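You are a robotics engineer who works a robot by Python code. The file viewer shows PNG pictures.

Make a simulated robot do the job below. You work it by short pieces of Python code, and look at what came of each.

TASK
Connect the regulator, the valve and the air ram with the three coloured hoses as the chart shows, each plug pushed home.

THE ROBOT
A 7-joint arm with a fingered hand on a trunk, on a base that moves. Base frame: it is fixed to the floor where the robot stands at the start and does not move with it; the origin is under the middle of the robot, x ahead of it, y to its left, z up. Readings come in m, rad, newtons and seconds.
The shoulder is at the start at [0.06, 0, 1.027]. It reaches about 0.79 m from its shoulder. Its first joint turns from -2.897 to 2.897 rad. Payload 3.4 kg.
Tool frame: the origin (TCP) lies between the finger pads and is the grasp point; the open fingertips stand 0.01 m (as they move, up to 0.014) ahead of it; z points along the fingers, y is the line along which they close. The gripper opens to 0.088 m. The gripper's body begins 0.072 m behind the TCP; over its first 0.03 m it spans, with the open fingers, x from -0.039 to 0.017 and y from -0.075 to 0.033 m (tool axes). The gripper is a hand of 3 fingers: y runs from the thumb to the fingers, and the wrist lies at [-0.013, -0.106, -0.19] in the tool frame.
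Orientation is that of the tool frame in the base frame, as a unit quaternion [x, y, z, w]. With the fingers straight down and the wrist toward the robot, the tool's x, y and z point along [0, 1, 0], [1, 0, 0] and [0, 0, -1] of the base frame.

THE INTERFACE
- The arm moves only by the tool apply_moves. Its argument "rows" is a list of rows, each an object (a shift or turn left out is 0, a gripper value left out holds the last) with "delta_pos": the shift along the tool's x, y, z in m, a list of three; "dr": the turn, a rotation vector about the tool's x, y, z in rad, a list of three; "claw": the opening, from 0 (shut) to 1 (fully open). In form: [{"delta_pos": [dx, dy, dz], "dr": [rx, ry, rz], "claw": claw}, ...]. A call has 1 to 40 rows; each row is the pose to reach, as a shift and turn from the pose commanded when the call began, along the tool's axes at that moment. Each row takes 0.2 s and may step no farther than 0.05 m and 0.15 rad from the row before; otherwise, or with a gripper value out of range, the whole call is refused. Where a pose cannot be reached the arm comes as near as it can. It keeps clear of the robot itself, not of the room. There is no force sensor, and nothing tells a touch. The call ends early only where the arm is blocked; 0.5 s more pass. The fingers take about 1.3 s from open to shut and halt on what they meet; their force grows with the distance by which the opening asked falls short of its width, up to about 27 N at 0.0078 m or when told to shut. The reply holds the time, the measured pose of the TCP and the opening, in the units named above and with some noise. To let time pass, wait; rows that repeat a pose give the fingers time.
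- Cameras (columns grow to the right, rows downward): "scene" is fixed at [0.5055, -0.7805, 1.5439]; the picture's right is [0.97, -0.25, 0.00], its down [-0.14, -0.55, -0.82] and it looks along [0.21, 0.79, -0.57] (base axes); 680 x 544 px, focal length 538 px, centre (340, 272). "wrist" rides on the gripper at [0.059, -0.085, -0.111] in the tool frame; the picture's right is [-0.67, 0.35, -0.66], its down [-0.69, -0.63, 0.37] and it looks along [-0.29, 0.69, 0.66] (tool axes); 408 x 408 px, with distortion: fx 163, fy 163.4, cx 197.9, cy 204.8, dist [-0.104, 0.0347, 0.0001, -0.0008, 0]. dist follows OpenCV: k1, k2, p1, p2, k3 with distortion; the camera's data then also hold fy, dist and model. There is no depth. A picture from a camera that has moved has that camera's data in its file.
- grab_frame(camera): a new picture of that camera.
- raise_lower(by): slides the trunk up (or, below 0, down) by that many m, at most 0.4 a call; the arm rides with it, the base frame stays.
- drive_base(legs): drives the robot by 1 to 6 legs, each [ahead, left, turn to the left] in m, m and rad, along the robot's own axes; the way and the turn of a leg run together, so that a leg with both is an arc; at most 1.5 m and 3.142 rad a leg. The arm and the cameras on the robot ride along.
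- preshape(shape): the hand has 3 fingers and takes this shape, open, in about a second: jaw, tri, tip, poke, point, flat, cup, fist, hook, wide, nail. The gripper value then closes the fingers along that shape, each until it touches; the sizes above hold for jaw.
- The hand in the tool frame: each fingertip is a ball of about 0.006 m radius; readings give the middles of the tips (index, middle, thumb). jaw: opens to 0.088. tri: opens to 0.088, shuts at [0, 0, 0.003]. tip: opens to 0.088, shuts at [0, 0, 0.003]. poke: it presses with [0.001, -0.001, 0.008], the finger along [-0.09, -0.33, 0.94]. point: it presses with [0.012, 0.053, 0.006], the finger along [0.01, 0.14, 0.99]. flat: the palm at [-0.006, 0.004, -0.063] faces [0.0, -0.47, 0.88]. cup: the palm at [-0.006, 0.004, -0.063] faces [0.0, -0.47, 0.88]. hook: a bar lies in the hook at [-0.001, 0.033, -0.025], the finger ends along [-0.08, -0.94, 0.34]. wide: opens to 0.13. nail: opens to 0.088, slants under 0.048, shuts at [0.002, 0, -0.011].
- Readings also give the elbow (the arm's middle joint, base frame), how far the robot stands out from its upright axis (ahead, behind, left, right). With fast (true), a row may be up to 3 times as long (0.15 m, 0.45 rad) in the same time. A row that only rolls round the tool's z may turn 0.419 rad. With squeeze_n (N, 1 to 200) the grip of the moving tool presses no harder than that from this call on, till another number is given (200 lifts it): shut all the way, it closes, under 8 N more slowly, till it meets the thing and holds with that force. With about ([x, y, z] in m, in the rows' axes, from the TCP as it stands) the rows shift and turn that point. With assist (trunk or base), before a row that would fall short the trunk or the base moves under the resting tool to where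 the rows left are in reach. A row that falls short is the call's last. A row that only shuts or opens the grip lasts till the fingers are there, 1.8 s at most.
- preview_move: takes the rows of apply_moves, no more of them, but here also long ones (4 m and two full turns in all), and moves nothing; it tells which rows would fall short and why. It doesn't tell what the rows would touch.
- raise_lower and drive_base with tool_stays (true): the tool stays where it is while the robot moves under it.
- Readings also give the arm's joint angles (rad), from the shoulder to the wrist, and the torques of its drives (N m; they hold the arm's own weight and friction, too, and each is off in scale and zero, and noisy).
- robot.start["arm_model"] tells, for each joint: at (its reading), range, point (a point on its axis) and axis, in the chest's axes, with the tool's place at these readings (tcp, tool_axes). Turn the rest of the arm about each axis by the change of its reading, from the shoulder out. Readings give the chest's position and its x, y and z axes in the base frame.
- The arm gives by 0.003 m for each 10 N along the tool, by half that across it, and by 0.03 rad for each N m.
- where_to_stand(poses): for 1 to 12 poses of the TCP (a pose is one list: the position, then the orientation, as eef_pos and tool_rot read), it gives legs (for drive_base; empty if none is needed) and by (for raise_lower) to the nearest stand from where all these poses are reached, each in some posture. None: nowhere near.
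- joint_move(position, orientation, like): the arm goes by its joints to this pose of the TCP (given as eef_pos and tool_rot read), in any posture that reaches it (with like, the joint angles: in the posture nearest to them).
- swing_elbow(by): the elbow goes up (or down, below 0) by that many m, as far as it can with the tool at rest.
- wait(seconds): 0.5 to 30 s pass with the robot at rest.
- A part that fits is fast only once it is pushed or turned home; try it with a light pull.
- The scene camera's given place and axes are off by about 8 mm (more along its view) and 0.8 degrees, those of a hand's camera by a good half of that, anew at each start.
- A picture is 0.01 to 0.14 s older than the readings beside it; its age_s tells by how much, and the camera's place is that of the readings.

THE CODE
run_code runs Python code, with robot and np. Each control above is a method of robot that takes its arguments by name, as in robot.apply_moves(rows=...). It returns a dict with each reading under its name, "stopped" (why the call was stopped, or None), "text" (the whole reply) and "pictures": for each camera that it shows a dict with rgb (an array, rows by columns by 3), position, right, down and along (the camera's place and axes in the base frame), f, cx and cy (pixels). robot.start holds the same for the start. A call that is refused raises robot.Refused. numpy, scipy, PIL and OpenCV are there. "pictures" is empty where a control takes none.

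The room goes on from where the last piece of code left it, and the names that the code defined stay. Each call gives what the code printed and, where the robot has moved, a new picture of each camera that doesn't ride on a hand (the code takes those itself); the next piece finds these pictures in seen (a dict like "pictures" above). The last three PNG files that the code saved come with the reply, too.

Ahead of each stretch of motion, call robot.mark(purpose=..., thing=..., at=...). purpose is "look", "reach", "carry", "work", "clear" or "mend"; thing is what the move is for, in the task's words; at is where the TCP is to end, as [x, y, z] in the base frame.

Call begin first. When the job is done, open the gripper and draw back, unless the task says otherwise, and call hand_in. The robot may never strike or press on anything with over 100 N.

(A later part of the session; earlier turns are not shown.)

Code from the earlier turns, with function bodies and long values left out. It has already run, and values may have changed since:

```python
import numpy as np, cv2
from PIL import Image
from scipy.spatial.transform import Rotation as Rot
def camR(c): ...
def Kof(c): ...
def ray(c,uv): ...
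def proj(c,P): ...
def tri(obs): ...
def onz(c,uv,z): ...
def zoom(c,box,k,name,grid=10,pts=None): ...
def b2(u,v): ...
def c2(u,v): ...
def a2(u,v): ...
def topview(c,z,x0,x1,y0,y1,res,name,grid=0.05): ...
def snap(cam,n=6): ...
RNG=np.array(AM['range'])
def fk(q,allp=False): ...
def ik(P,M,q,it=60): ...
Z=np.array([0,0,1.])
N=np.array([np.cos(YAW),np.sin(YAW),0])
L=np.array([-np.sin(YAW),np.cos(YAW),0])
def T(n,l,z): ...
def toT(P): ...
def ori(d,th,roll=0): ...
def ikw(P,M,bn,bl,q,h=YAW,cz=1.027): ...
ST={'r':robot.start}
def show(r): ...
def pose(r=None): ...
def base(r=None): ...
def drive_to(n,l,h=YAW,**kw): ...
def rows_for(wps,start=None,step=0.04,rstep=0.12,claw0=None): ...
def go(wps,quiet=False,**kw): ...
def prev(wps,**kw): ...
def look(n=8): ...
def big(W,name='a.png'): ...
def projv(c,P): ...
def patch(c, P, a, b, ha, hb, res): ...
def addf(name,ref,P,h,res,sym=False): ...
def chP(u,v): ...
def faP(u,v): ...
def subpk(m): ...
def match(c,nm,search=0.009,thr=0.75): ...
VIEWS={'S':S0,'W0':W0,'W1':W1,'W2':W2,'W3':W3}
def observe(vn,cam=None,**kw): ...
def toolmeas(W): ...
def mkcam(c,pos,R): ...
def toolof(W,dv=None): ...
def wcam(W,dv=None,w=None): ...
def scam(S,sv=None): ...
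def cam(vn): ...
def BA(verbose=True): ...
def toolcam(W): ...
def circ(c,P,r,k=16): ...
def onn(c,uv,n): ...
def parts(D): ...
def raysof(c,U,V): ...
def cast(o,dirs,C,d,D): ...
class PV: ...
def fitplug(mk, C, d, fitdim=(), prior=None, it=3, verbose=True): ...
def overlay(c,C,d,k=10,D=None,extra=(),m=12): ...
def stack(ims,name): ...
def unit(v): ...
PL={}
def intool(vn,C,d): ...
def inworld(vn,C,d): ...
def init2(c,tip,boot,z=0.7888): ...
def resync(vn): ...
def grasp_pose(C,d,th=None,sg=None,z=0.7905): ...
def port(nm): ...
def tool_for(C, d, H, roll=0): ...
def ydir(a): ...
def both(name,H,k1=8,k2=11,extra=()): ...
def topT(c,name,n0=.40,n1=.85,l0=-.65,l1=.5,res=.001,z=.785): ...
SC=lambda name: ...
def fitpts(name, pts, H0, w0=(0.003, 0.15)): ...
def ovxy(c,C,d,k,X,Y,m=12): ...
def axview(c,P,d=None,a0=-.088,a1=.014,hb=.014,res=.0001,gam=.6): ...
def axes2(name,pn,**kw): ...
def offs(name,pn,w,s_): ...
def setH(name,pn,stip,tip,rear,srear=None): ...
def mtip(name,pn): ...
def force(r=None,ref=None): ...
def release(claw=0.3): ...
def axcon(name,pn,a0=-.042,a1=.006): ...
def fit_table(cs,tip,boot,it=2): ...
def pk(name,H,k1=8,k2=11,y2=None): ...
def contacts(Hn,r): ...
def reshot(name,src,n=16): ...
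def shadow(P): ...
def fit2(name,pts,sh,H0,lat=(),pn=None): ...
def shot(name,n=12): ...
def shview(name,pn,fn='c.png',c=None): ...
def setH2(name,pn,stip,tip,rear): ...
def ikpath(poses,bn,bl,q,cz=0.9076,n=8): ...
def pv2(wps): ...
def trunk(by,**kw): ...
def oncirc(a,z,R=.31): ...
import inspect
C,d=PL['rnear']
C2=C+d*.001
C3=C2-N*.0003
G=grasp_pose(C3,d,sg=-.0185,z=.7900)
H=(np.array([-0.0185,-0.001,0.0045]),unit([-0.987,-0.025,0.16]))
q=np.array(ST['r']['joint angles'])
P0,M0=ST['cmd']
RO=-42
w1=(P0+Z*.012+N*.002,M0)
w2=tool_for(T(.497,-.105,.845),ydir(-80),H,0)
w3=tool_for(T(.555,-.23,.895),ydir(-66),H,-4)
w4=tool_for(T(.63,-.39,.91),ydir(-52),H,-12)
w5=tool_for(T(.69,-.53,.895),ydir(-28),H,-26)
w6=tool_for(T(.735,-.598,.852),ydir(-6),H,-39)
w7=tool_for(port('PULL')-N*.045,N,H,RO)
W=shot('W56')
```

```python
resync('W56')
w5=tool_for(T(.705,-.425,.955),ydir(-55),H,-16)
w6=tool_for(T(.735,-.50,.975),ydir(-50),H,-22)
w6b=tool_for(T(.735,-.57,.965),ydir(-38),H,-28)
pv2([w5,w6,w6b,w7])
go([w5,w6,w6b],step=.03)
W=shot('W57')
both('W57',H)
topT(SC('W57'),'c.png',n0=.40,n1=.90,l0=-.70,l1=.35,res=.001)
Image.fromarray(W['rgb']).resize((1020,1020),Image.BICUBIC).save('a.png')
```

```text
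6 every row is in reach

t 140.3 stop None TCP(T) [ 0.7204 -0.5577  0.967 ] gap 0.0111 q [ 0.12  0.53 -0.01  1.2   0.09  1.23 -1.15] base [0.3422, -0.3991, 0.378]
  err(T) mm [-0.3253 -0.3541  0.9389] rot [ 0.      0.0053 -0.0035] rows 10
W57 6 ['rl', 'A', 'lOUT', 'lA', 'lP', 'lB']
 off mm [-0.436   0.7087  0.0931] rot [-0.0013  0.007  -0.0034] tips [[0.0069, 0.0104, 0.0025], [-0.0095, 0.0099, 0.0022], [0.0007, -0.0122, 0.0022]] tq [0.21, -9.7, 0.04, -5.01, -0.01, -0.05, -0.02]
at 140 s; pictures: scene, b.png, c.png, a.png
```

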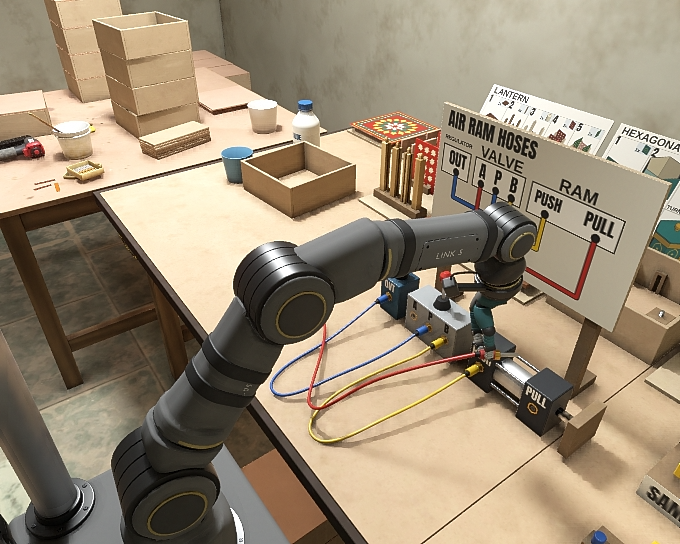

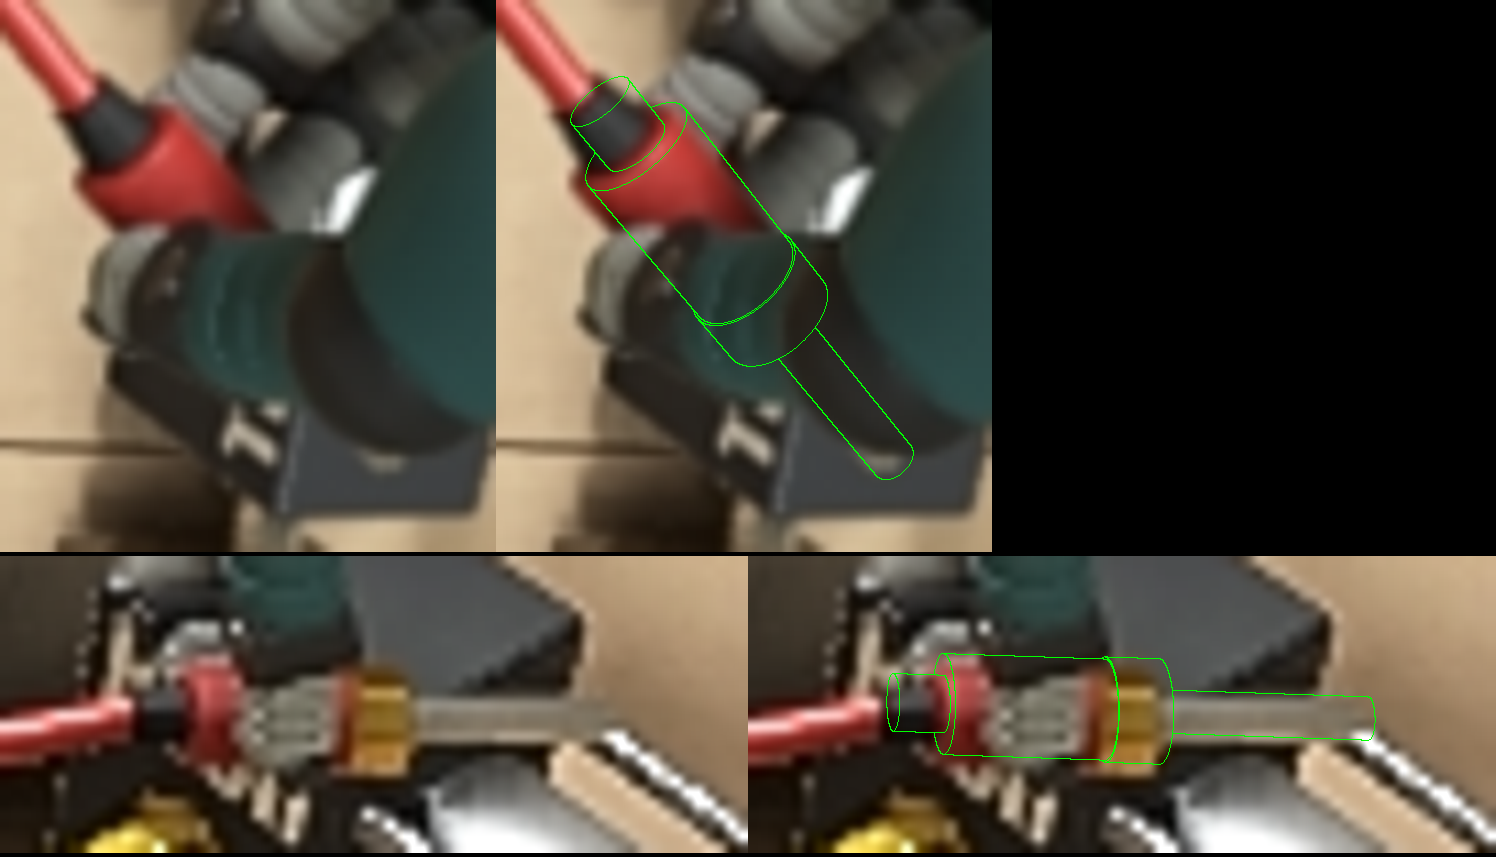

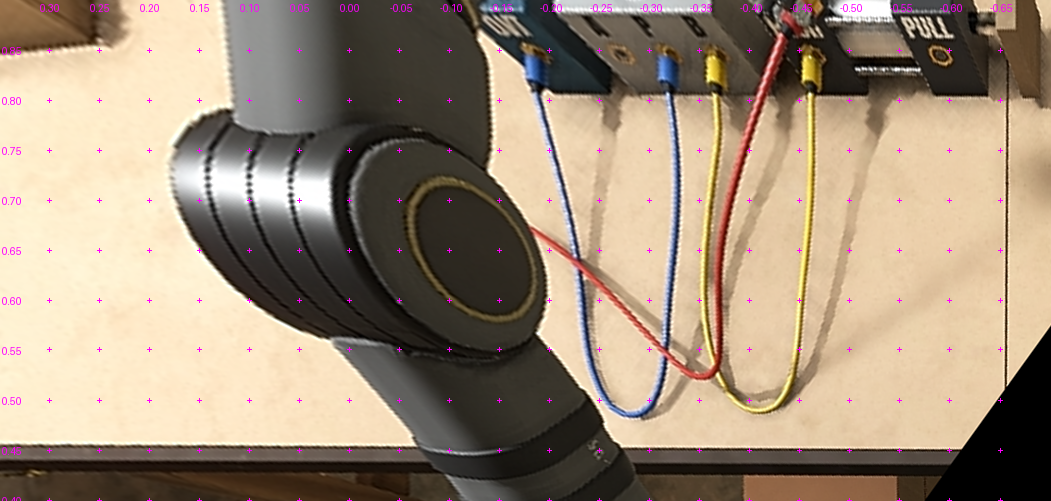

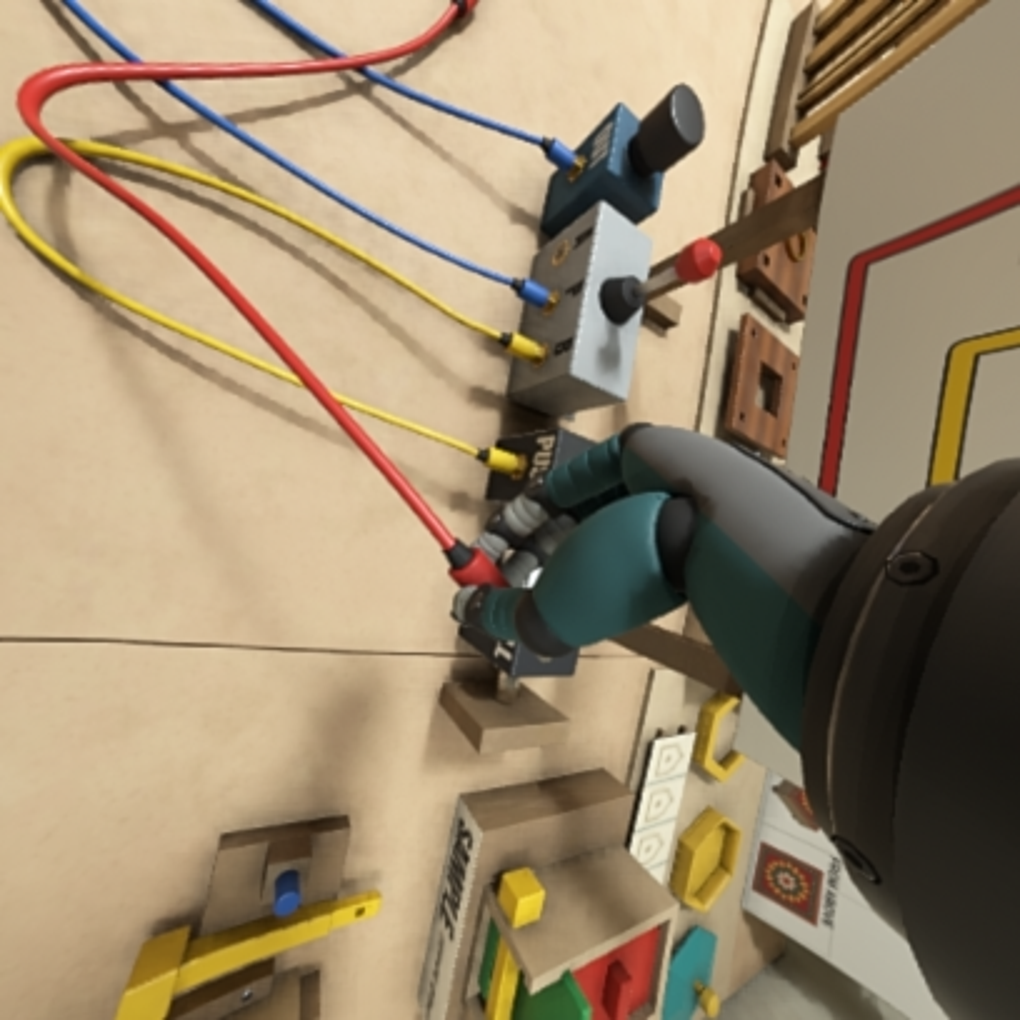

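```python
c=cam('W57')
print(toT(onz(c,(183,3),.79)),toT(onz(c,(186,0),.79)))
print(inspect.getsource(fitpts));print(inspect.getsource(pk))
H2=(H[0]+np.array([.001,-.0003,.0008]),unit([-.99,-.025,.145]))
both('W57',H2)
big(SC('W57'),'a.png') if False else None
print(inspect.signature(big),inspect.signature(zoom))
```

```text
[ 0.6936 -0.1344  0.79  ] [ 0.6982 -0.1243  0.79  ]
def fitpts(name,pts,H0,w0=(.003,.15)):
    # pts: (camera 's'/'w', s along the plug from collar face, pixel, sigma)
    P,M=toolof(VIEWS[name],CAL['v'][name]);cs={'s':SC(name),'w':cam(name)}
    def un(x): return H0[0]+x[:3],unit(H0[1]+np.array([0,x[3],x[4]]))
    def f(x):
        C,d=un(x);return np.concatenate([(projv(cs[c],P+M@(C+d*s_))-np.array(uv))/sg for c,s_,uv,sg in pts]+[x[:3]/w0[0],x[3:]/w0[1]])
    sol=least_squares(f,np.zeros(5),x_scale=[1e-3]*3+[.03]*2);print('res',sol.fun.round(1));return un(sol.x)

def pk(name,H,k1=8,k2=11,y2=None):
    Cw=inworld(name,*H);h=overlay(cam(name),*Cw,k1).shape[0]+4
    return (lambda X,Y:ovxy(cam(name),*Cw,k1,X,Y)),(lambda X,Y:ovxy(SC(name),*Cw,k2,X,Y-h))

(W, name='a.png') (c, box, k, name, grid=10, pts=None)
at 140 s; pictures: b.png
```

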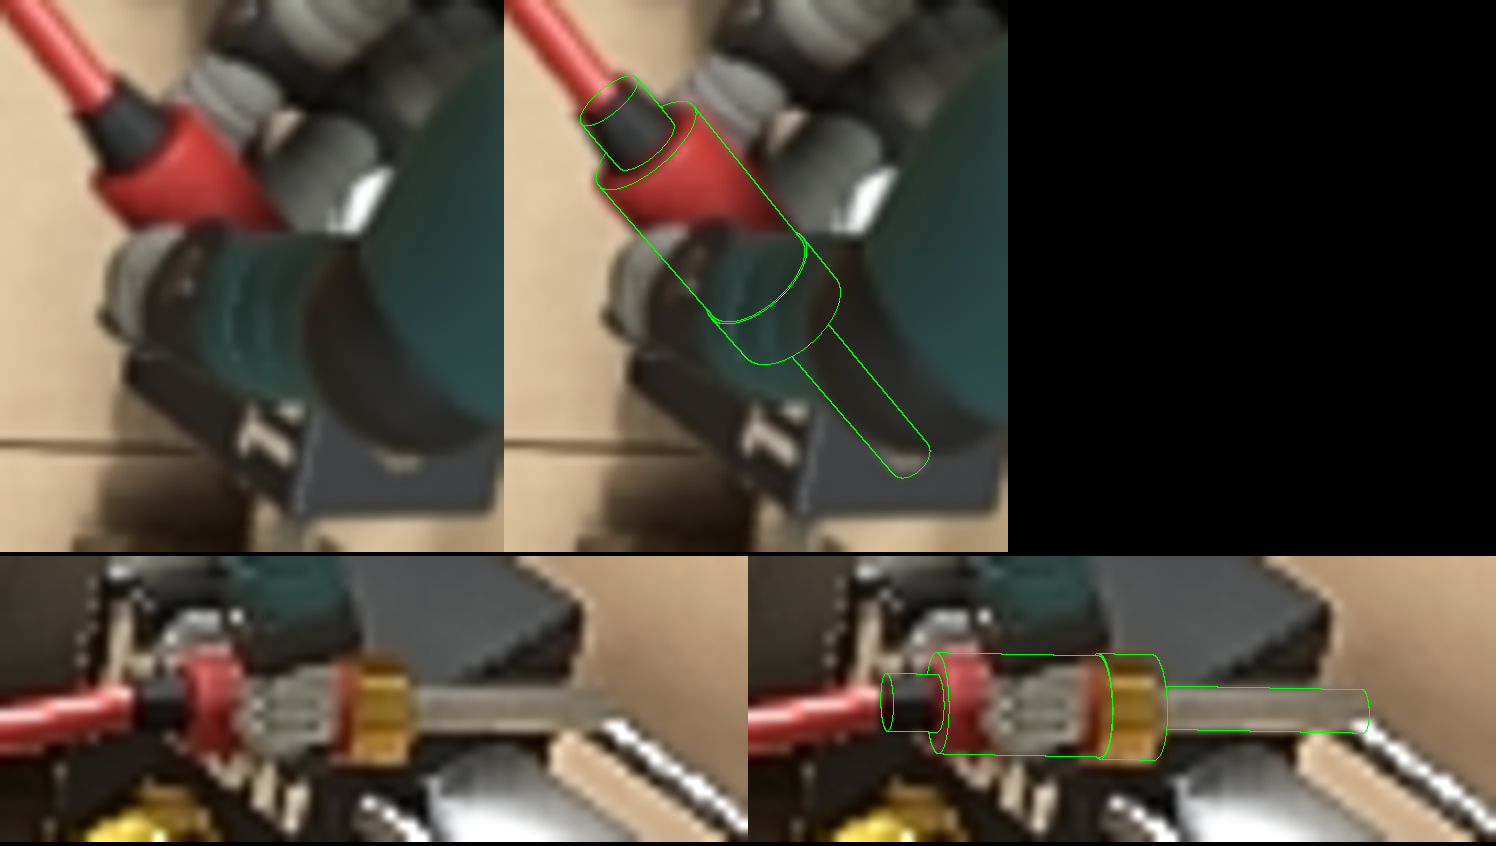

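```python
H=H2
resync('W57')
w6c=tool_for(T(.738,-.598,.915),ydir(-20),H,-35)
w6d=tool_for(T(.748,-.608,.855),ydir(-5),H,-41)
w7=tool_for(port('PULL')-N*.044,N,H,RO)
w7b=tool_for(port('PULL')-N*.047+Z*.006,N,H,RO)
go([w6c,w6d,w7b+(None,.02),w7],step=.03)
W=shot('W58')
axes2('W58','PULL')
axcon('W58','PULL',a0=-.046,a1=.004)
Image.fromarray(W['rgb']).resize((1020,1020),Image.BICUBIC).save('c.png')
```

```text
t 142.8 stop None TCP(T) [ 0.7422 -0.6052  0.8319] gap 0.0117 q [ 0.17  0.77  0.05  1.28 -0.12  0.99 -1.75] base [0.3422, -0.3991, 0.378]
  err(T) mm [-0.6275  1.6735  0.0506] rot [ 0.0034 -0.004   0.0047] rows 9
W58 3 ['lB', 'PULL', 'lPULL']
 off mm [-0.6669  1.5191  0.14  ] rot [ 0.003  -0.0035  0.0034] tips [[0.0061, 0.0098, 0.0034], [-0.0095, 0.0099, 0.0022], [0.0002, -0.012, 0.0021]] tq [0.3, -10.75, 0.34, -4.64, -0.16, 0.03, -0.08]
w down [ 0.      0.9995 -0.0328] s down [-0.     -0.9203 -0.3912]
at 143 s; pictures: scene, a.png, b.png, c.png
```

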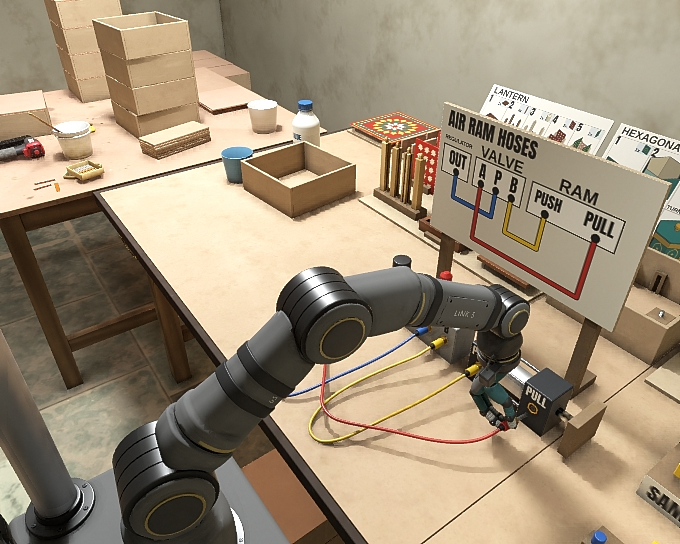

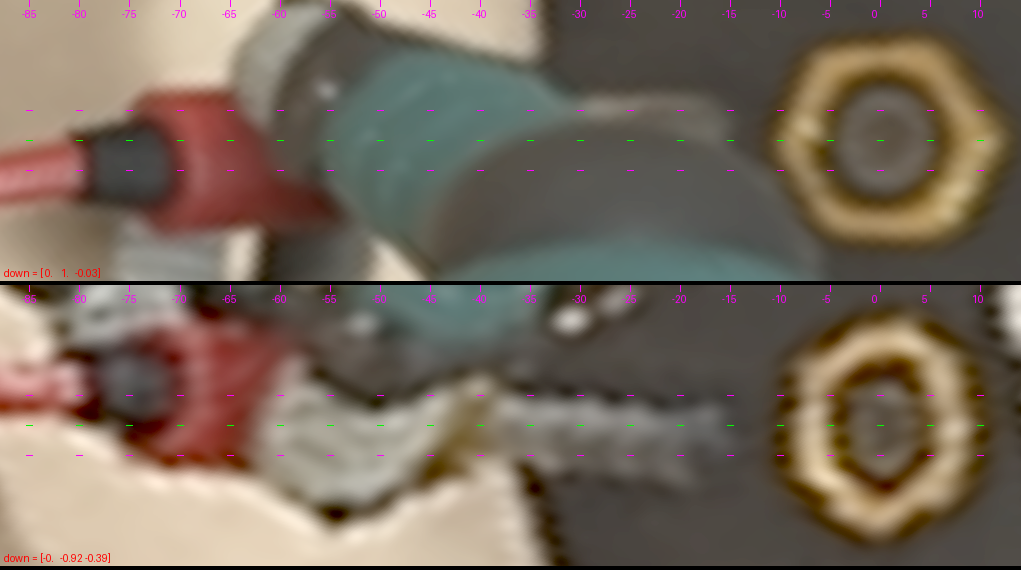

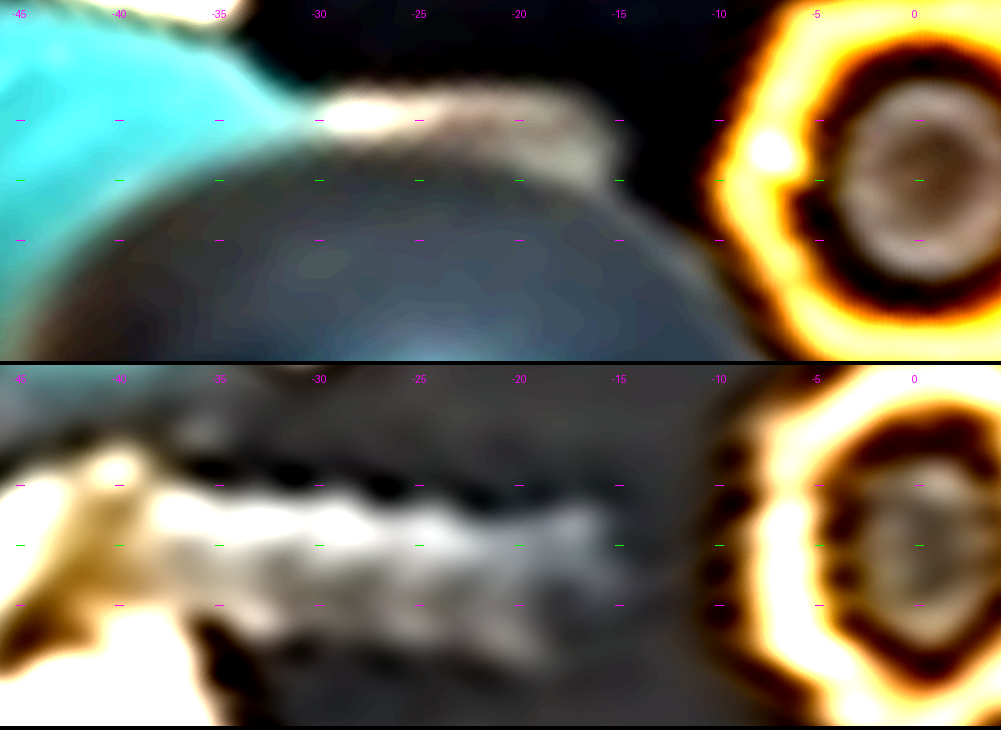

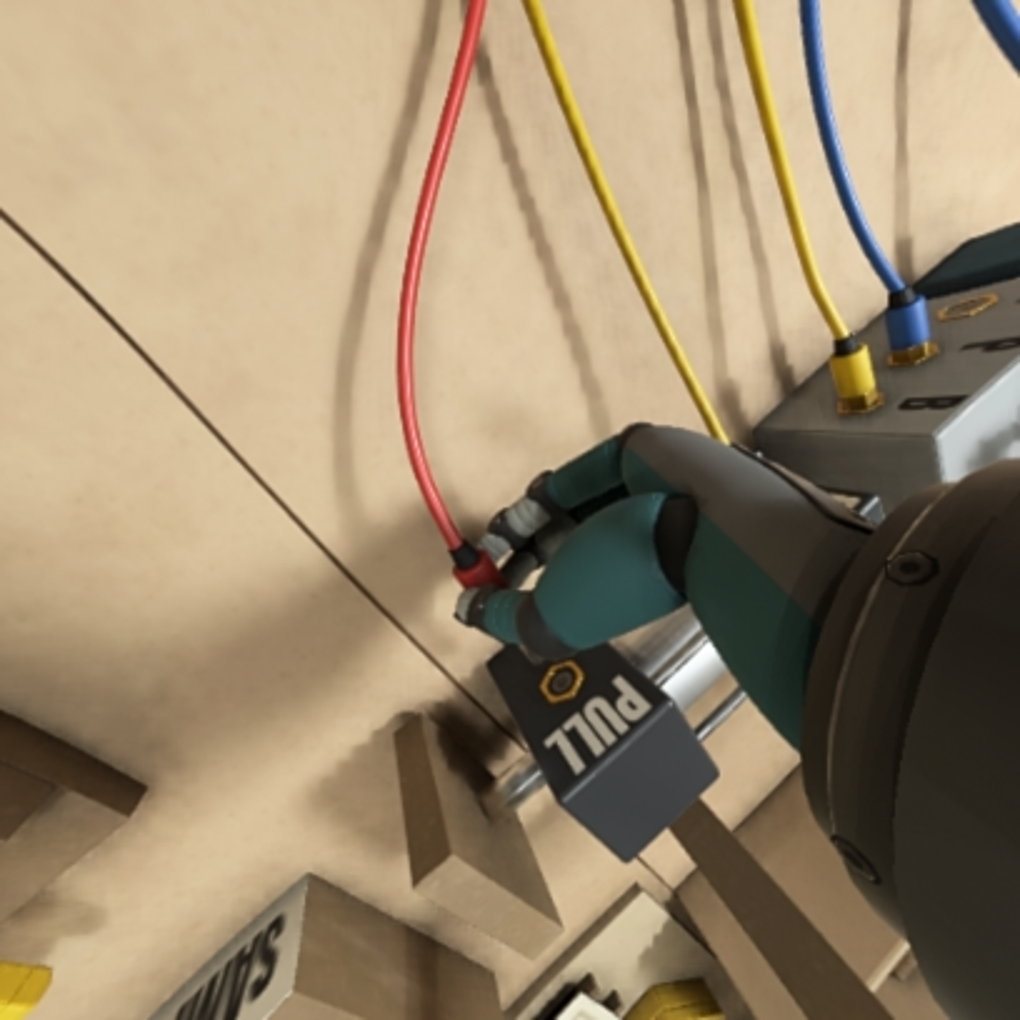

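```python
shview('W58','PULL',fn='c.png')
both('W58',H)
Cw,dw=inworld('W58',*H);print(toT(Cw+dw*.029-port('PULL'))*1000,toT(Cw-dw*.031-port('PULL'))*1000)
```

```text
[-15.558    1.5453   0.3144] [-75.5573   1.3429   0.106 ]
at 143 s; pictures: c.png, b.png
```

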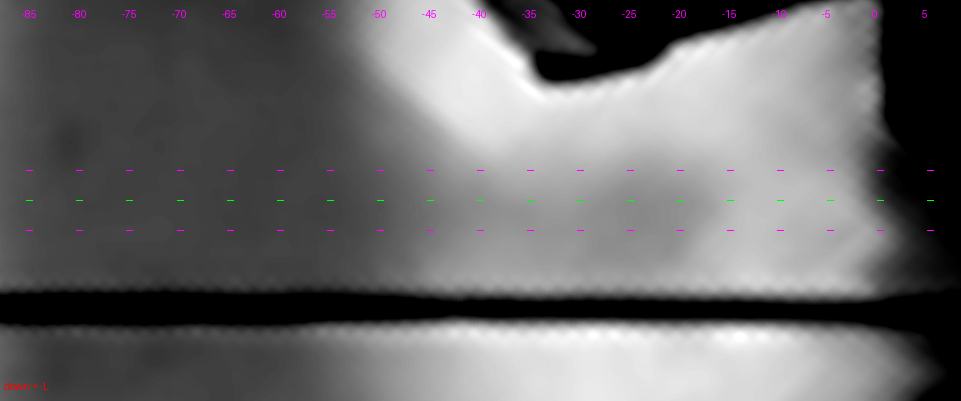

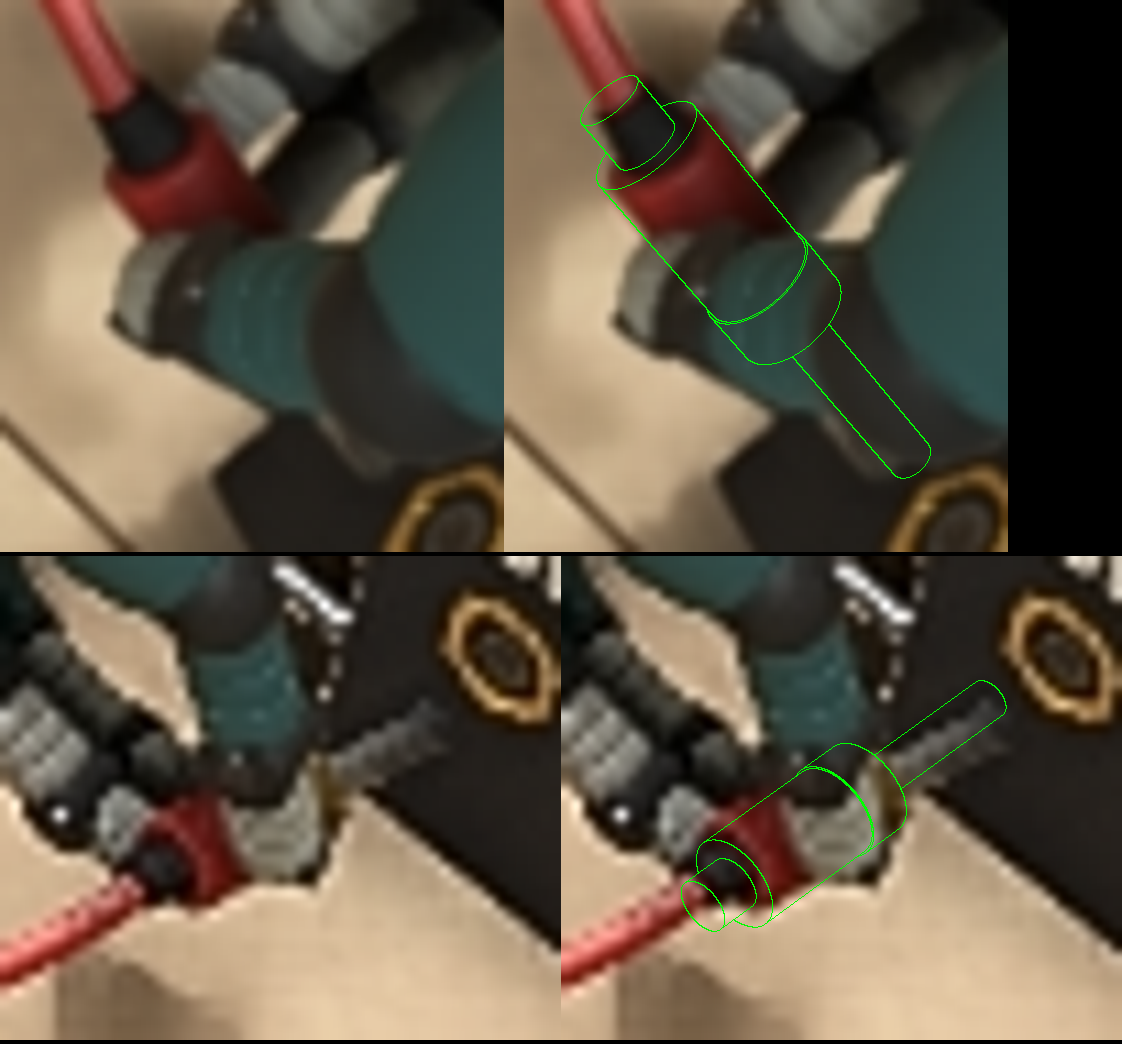

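```python
H=setH2('W58','PULL',-15.5,(-1.8,-1.7),(2.4,3.2));print(H);contacts(H,VIEWS['W58']['r'])
both('W58',H)
resync('W58')
w8=tool_for(port('PULL')-N*.0345,N,H,RO)
print(toT(w8[0]-ST['cmd'][0])*1000,np.degrees(toT(Rot.from_matrix(w8[1]@ST['cmd'][1].T).as_rotvec())))
```

```text
(array([-0.0176, -0.0025,  0.0058]), array([-0.9668, -0.0227,  0.2545]))
s -23.8 dist 12.3 angle(+ = tip beyond the axis) 17
s -9.1 dist 12.3 angle(+ = tip beyond the axis) -6
s -18.0 dist 9.9 angle(+ = tip beyond the axis) 5
[ 9.611  -1.5076 -2.1614] [-0.0866 -4.6582  3.9989]
at 143 s; pictures: b.png
```

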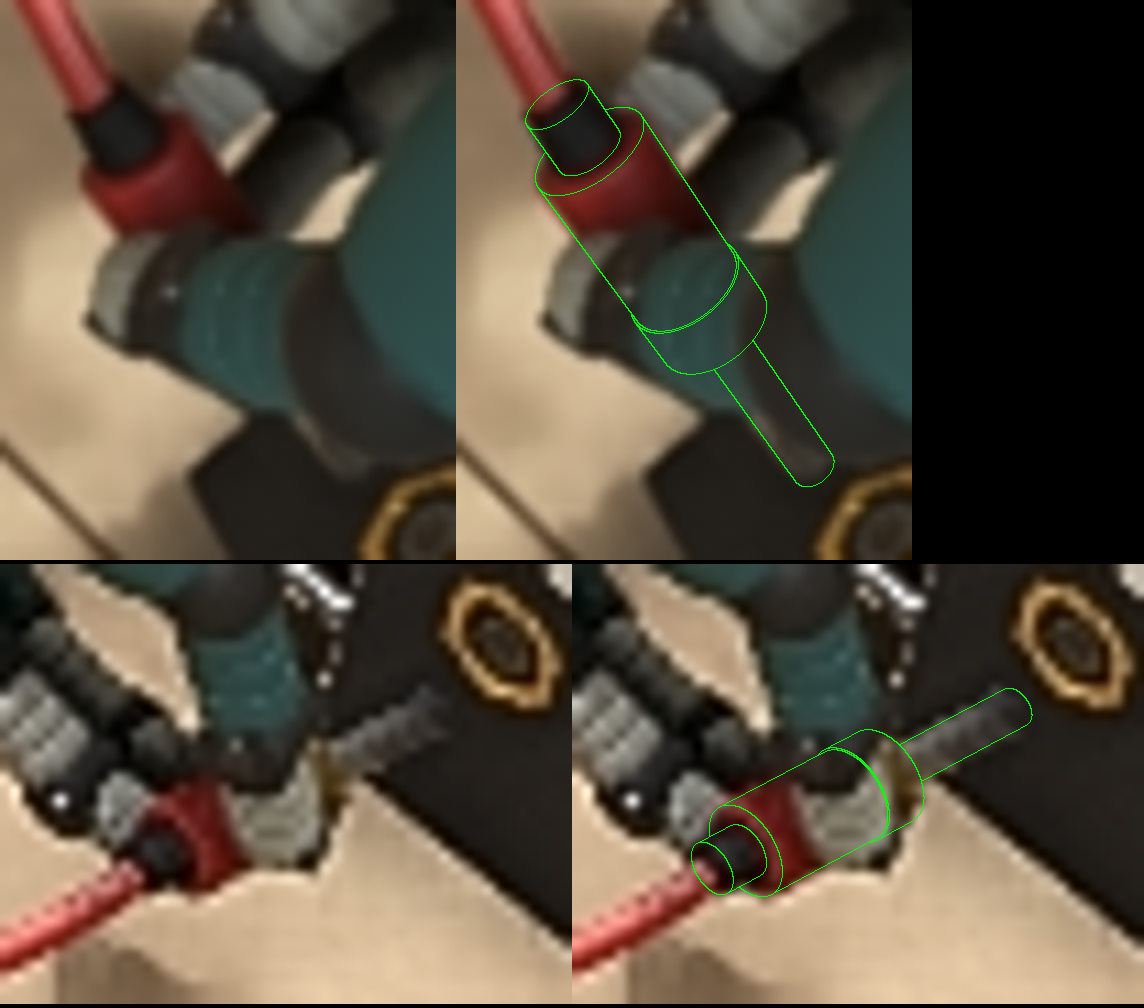

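```python
H=setH2('W58','PULL',-15.7,(-1.8,-2.3),(2.4,2.6))
w8=tool_for(port('PULL')-N*.0345,N,H,RO)
robot.mark(purpose='work',thing='red hose plug into PULL',at=[float(v) for v in tool_for(port('PULL'),N,H,RO)[0]])
go([w8],step=.005,rstep=.05)
W=shot('W59')
axes2('W59','PULL')
axcon('W59','PULL',a0=-.040,a1=.010)
shview('W59','PULL');mtip('W59','PULL')
```

```text
t 143.8 stop None TCP(T) [ 0.7534 -0.6058  0.8302] gap 0.0117 q [ 0.19  0.74  0.07  1.34 -0.12  0.87 -1.81] base [0.3422, -0.3991, 0.378]
  err(T) mm [ 1.4848  0.9689 -0.2423] rot [-0.0042  0.0003 -0.0053] rows 3
W59 2 ['lB', 'lPULL']
 off mm [ 0.9564 -0.0177 -0.3423] rot [-0.0032  0.0023 -0.0049] tips [[0.0061, 0.0098, 0.0034], [-0.0095, 0.0115, 0.002], [0.0002, -0.012, 0.0021]] tq [0.48, -11.34, 0.44, -4.1, -0.16, -0.14, -0.09]
w down [-0.      0.9999  0.012 ] s down [-0.     -0.9204 -0.3909]
model tip [-4.5128 -0.3651 -0.4573] [ 1.     -0.0049 -0.0023]
at 144 s; pictures: scene, a.png, b.png, c.png
```

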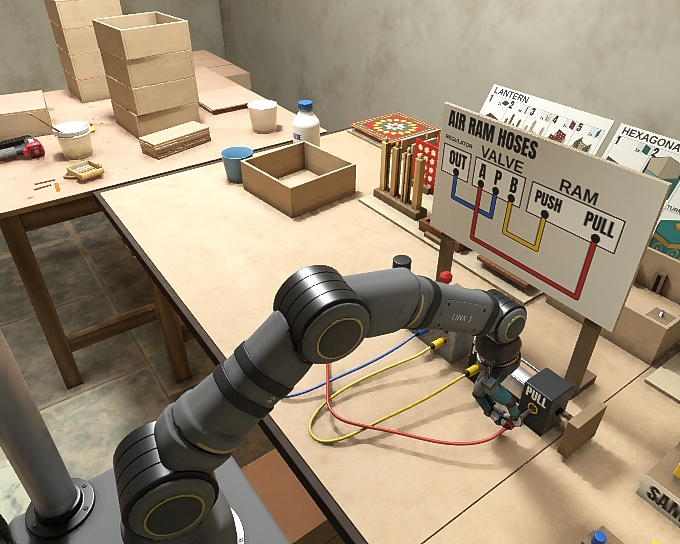

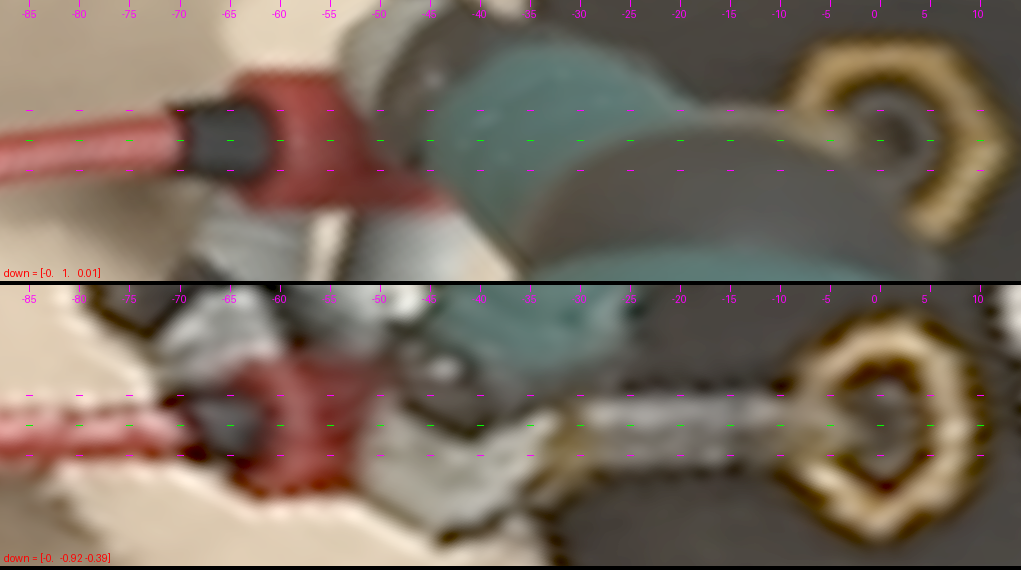

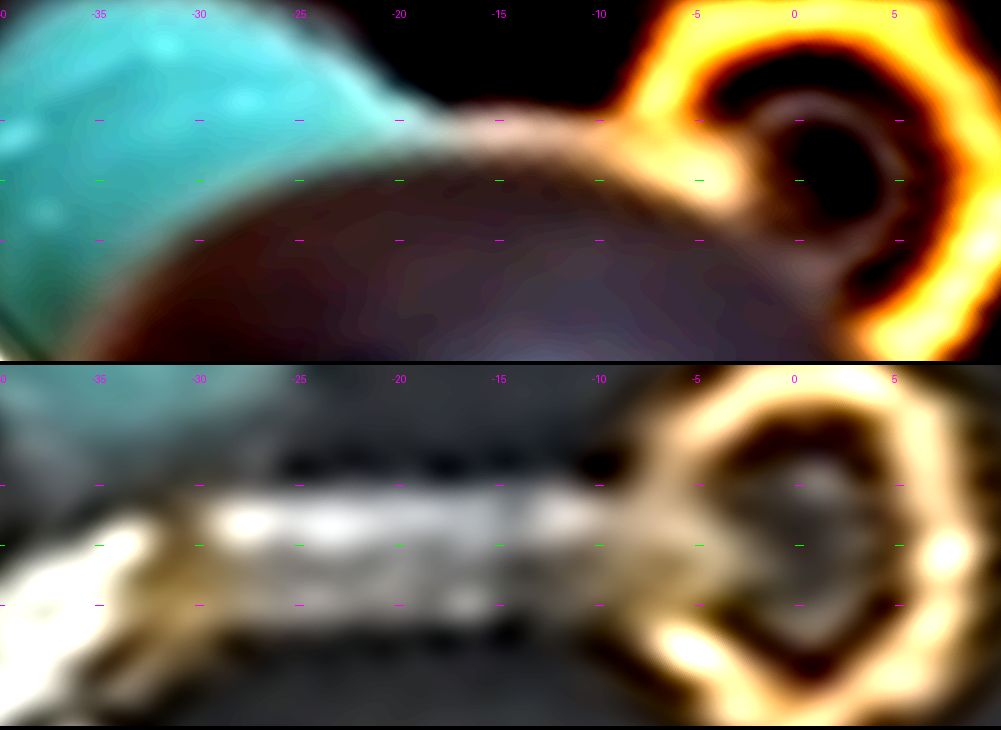

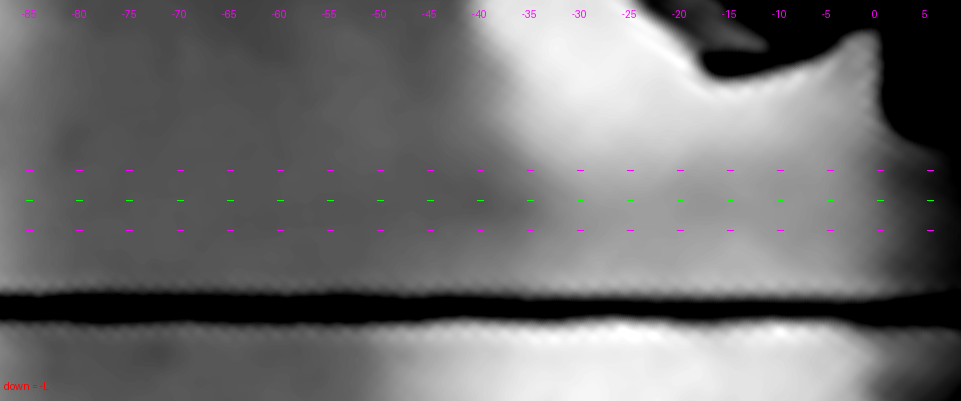

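```python
H=setH2('W59','PULL',-4.7,(-0.5,-0.4),(0,0))
resync('W59')
w9=tool_for(port('PULL')-N*.022-Z*.0003,N,H,RO)
print(toT(w9[0]-ST['cmd'][0])*1000)
go([w9],step=.003)
W=shot('W60')
print('F',force(ref=VIEWS['W59']['r']))
axes2('W60','PULL');mtip('W60','PULL')
```

```text
[11.6796  0.1071 -0.2073]
t 145.1 stop None TCP(T) [ 0.7645 -0.608   0.83  ] gap 0.0118 q [ 0.2   0.78  0.08  1.28 -0.12  0.89 -1.83] base [0.3422, -0.3991, 0.378]
  err(T) mm [-0.0754 -1.2506  0.1073] rot [ 0.0033 -0.0019  0.0053] rows 4
W60 2 ['lB', 'lPULL']
 off mm [-0.556  -0.8352 -0.6905] rot [ 0.0034 -0.0005  0.0069] tips [[0.0061, 0.0098, 0.0034], [-0.0084, 0.0096, 0.0021], [0.0002, -0.012, 0.0021]] tq [0.29, -10.88, 0.54, -4.34, -0.07, -0.2, -0.1]
F [ 0.452   0.2781 -0.2791]
w down [0.     0.9994 0.0344] s down [-0.     -0.9204 -0.391 ]
model tip [ 6.4226 -0.5135 -1.0046] [1.     0.0069 0.0005]
at 145 s; pictures: scene, a.png
```

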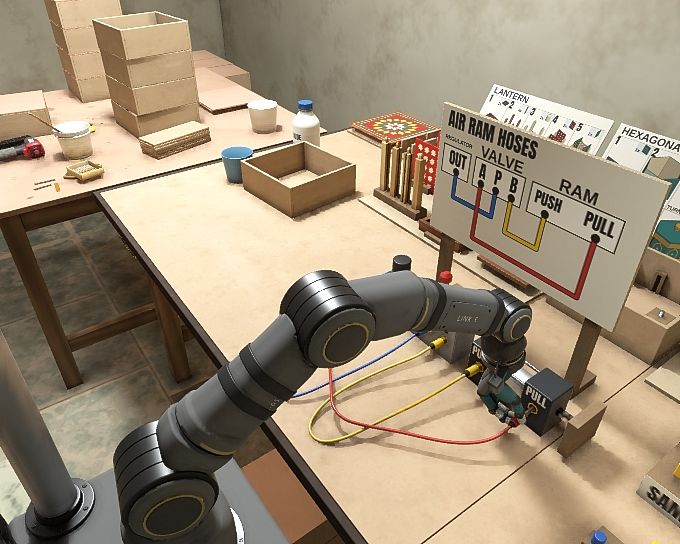

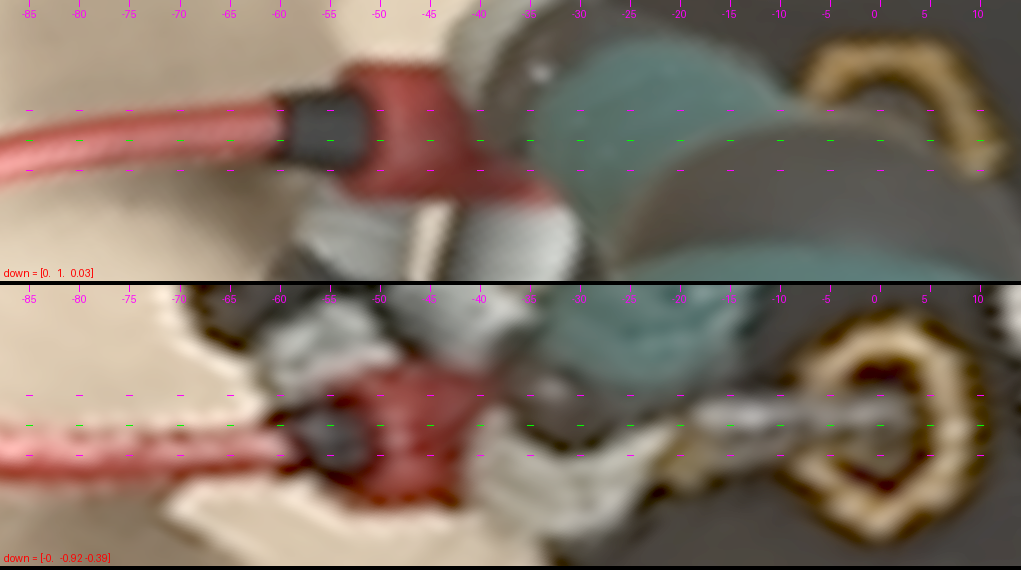

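```python
resync('W60')
P0,M0=ST['cmd'];P0=P0+L*.0009+Z*.0005
go([(P0+N*.009,M0)],step=.003,quiet=True)
print('F',force(ref=VIEWS['W60']['r']),toT(pose()[0]-P0)*1000)
go([(P0+N*.030,M0)],step=.003,squeeze_n=27)
print('F',force(ref=VIEWS['W60']['r']),toT(pose()[0]-P0)*1000)
W=shot('W61')
axes2('W61','PULL')
```

```text
F [ 3.5262 -0.4976  1.9677] [ 7.2451 -0.174   0.0978]
t 148.4 stop None TCP(T) [ 0.7891 -0.6048  0.8322] gap 0.0095 q [ 0.18  0.9   0.08  1.06 -0.12  0.99 -1.83] base [0.3421, -0.3991, 0.378]
  err(T) mm [-4.933   1.8456  2.4978] rot [0.0007 0.01   0.0005] rows 8
F [13.7393  0.3158  1.0154] [25.067   1.8456  2.4978]
W61 1 ['lB']
 off mm [-5.7595  1.4168  0.9819] rot [-0.0004  0.0106  0.0008] tips [[0.005, 0.0108, 0.0033], [-0.0083, 0.01, 0.0021], [0.0028, -0.0117, 0.0024]] tq [-1.51, -13.18, 1.69, -8.88, 0.0, -3.13, -0.51]
w down [-0.      0.9999  0.016 ] s down [ 0.     -0.9204 -0.391 ]
at 148 s; pictures: scene, a.png
```

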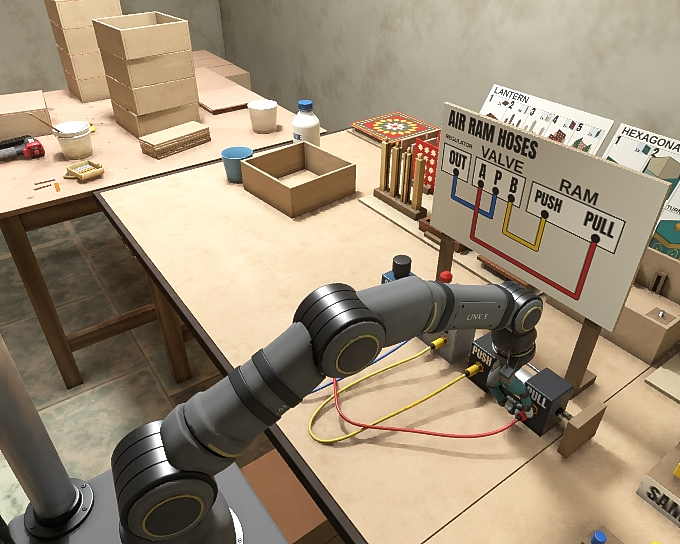

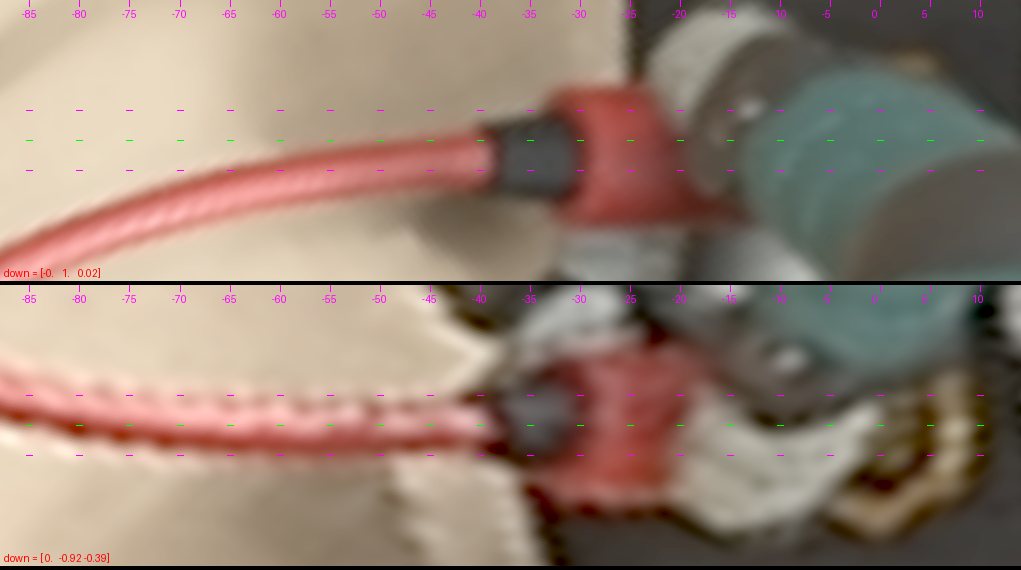

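```python
P1=P0-L*.0008
go([(P1+N*.0338,M0)],step=.002)
print('F',force(ref=VIEWS['W60']['r']),toT(pose()[0]-P0)*1000)
W=shot('W62')
axes2('W62','PULL')
```

```text
t 149.2 stop None TCP(T) [ 0.7918 -0.6069  0.8313] gap 0.0094 q [ 0.18  0.92  0.08  1.03 -0.12  1.01 -1.83] base [0.3421, -0.3991, 0.378]
  err(T) mm [-6.0143  0.5246  1.5978] rot [0.0007 0.01   0.0005] rows 2
F [15.9386 -1.2537  1.8787] [27.7857 -0.2754  1.5978]
W62 1 ['lB']
 off mm [-7.0751  1.2364  1.567 ] rot [0.0006 0.0111 0.0007] tips [[0.005, 0.0108, 0.0033], [-0.0083, 0.01, 0.0021], [0.0044, -0.0096, 0.0025]] tq [-0.74, -14.04, 1.3, -9.83, -0.31, -3.65, -0.59]
w down [0.     0.9997 0.0245] s down [-0.     -0.9204 -0.391 ]
at 149 s; pictures: scene, a.png
```

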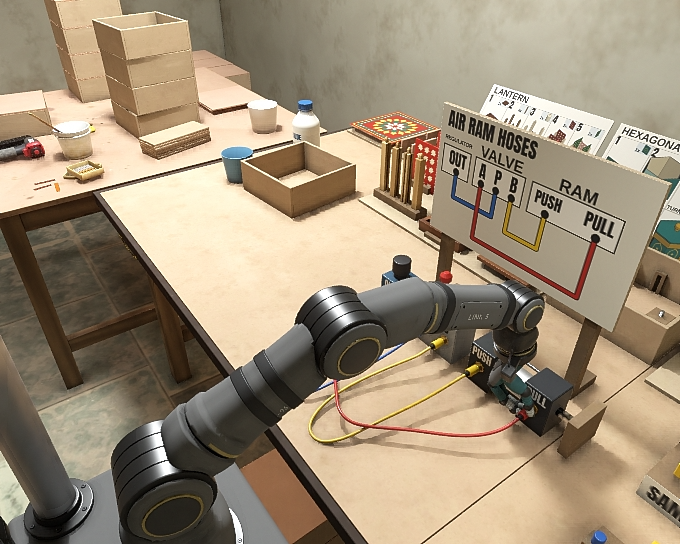

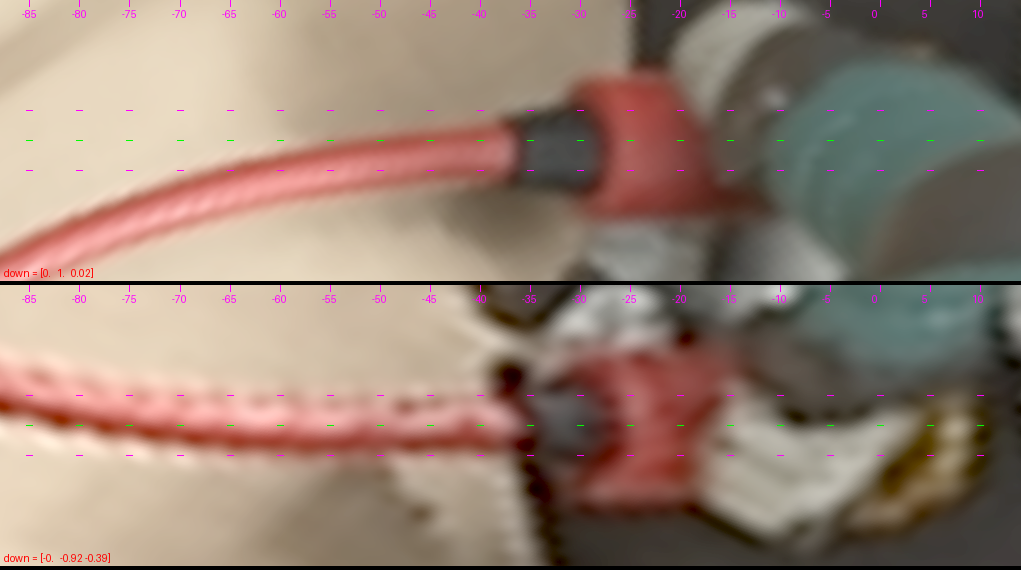

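```python
go([(P1+N*(.0338-.0110),M0)],step=.003)
print('F',force(ref=VIEWS['W60']['r']),toT(pose()[0]-P0)*1000)
W=shot('W63')
axes2('W63','PULL')
```

```text
t 150.5 stop None TCP(T) [ 0.7891 -0.6062  0.833 ] gap 0.0094 q [ 0.18  0.88  0.08  1.1  -0.12  0.96 -1.83] base [0.3423, -0.3991, 0.378]
  err(T) mm [2.2655 1.2527 3.2978] rot [-0.0009 -0.0008  0.0006] rows 4
F [-2.9382 -1.49   -0.2079] [25.0655  0.4527  3.2978]
W63 1 ['lB']
 off mm [1.5826 1.0867 1.7748] rot [-0.0016 -0.0009  0.0032] tips [[0.0042, 0.0104, 0.0025], [-0.0083, 0.01, 0.0021], [0.0018, -0.0112, 0.0021]] tq [1.45, -11.08, -0.46, -3.15, -0.33, 0.35, 0.03]
w down [0.     0.9997 0.0252] s down [ 0.     -0.9204 -0.391 ]
at 151 s; pictures: scene, a.png
```

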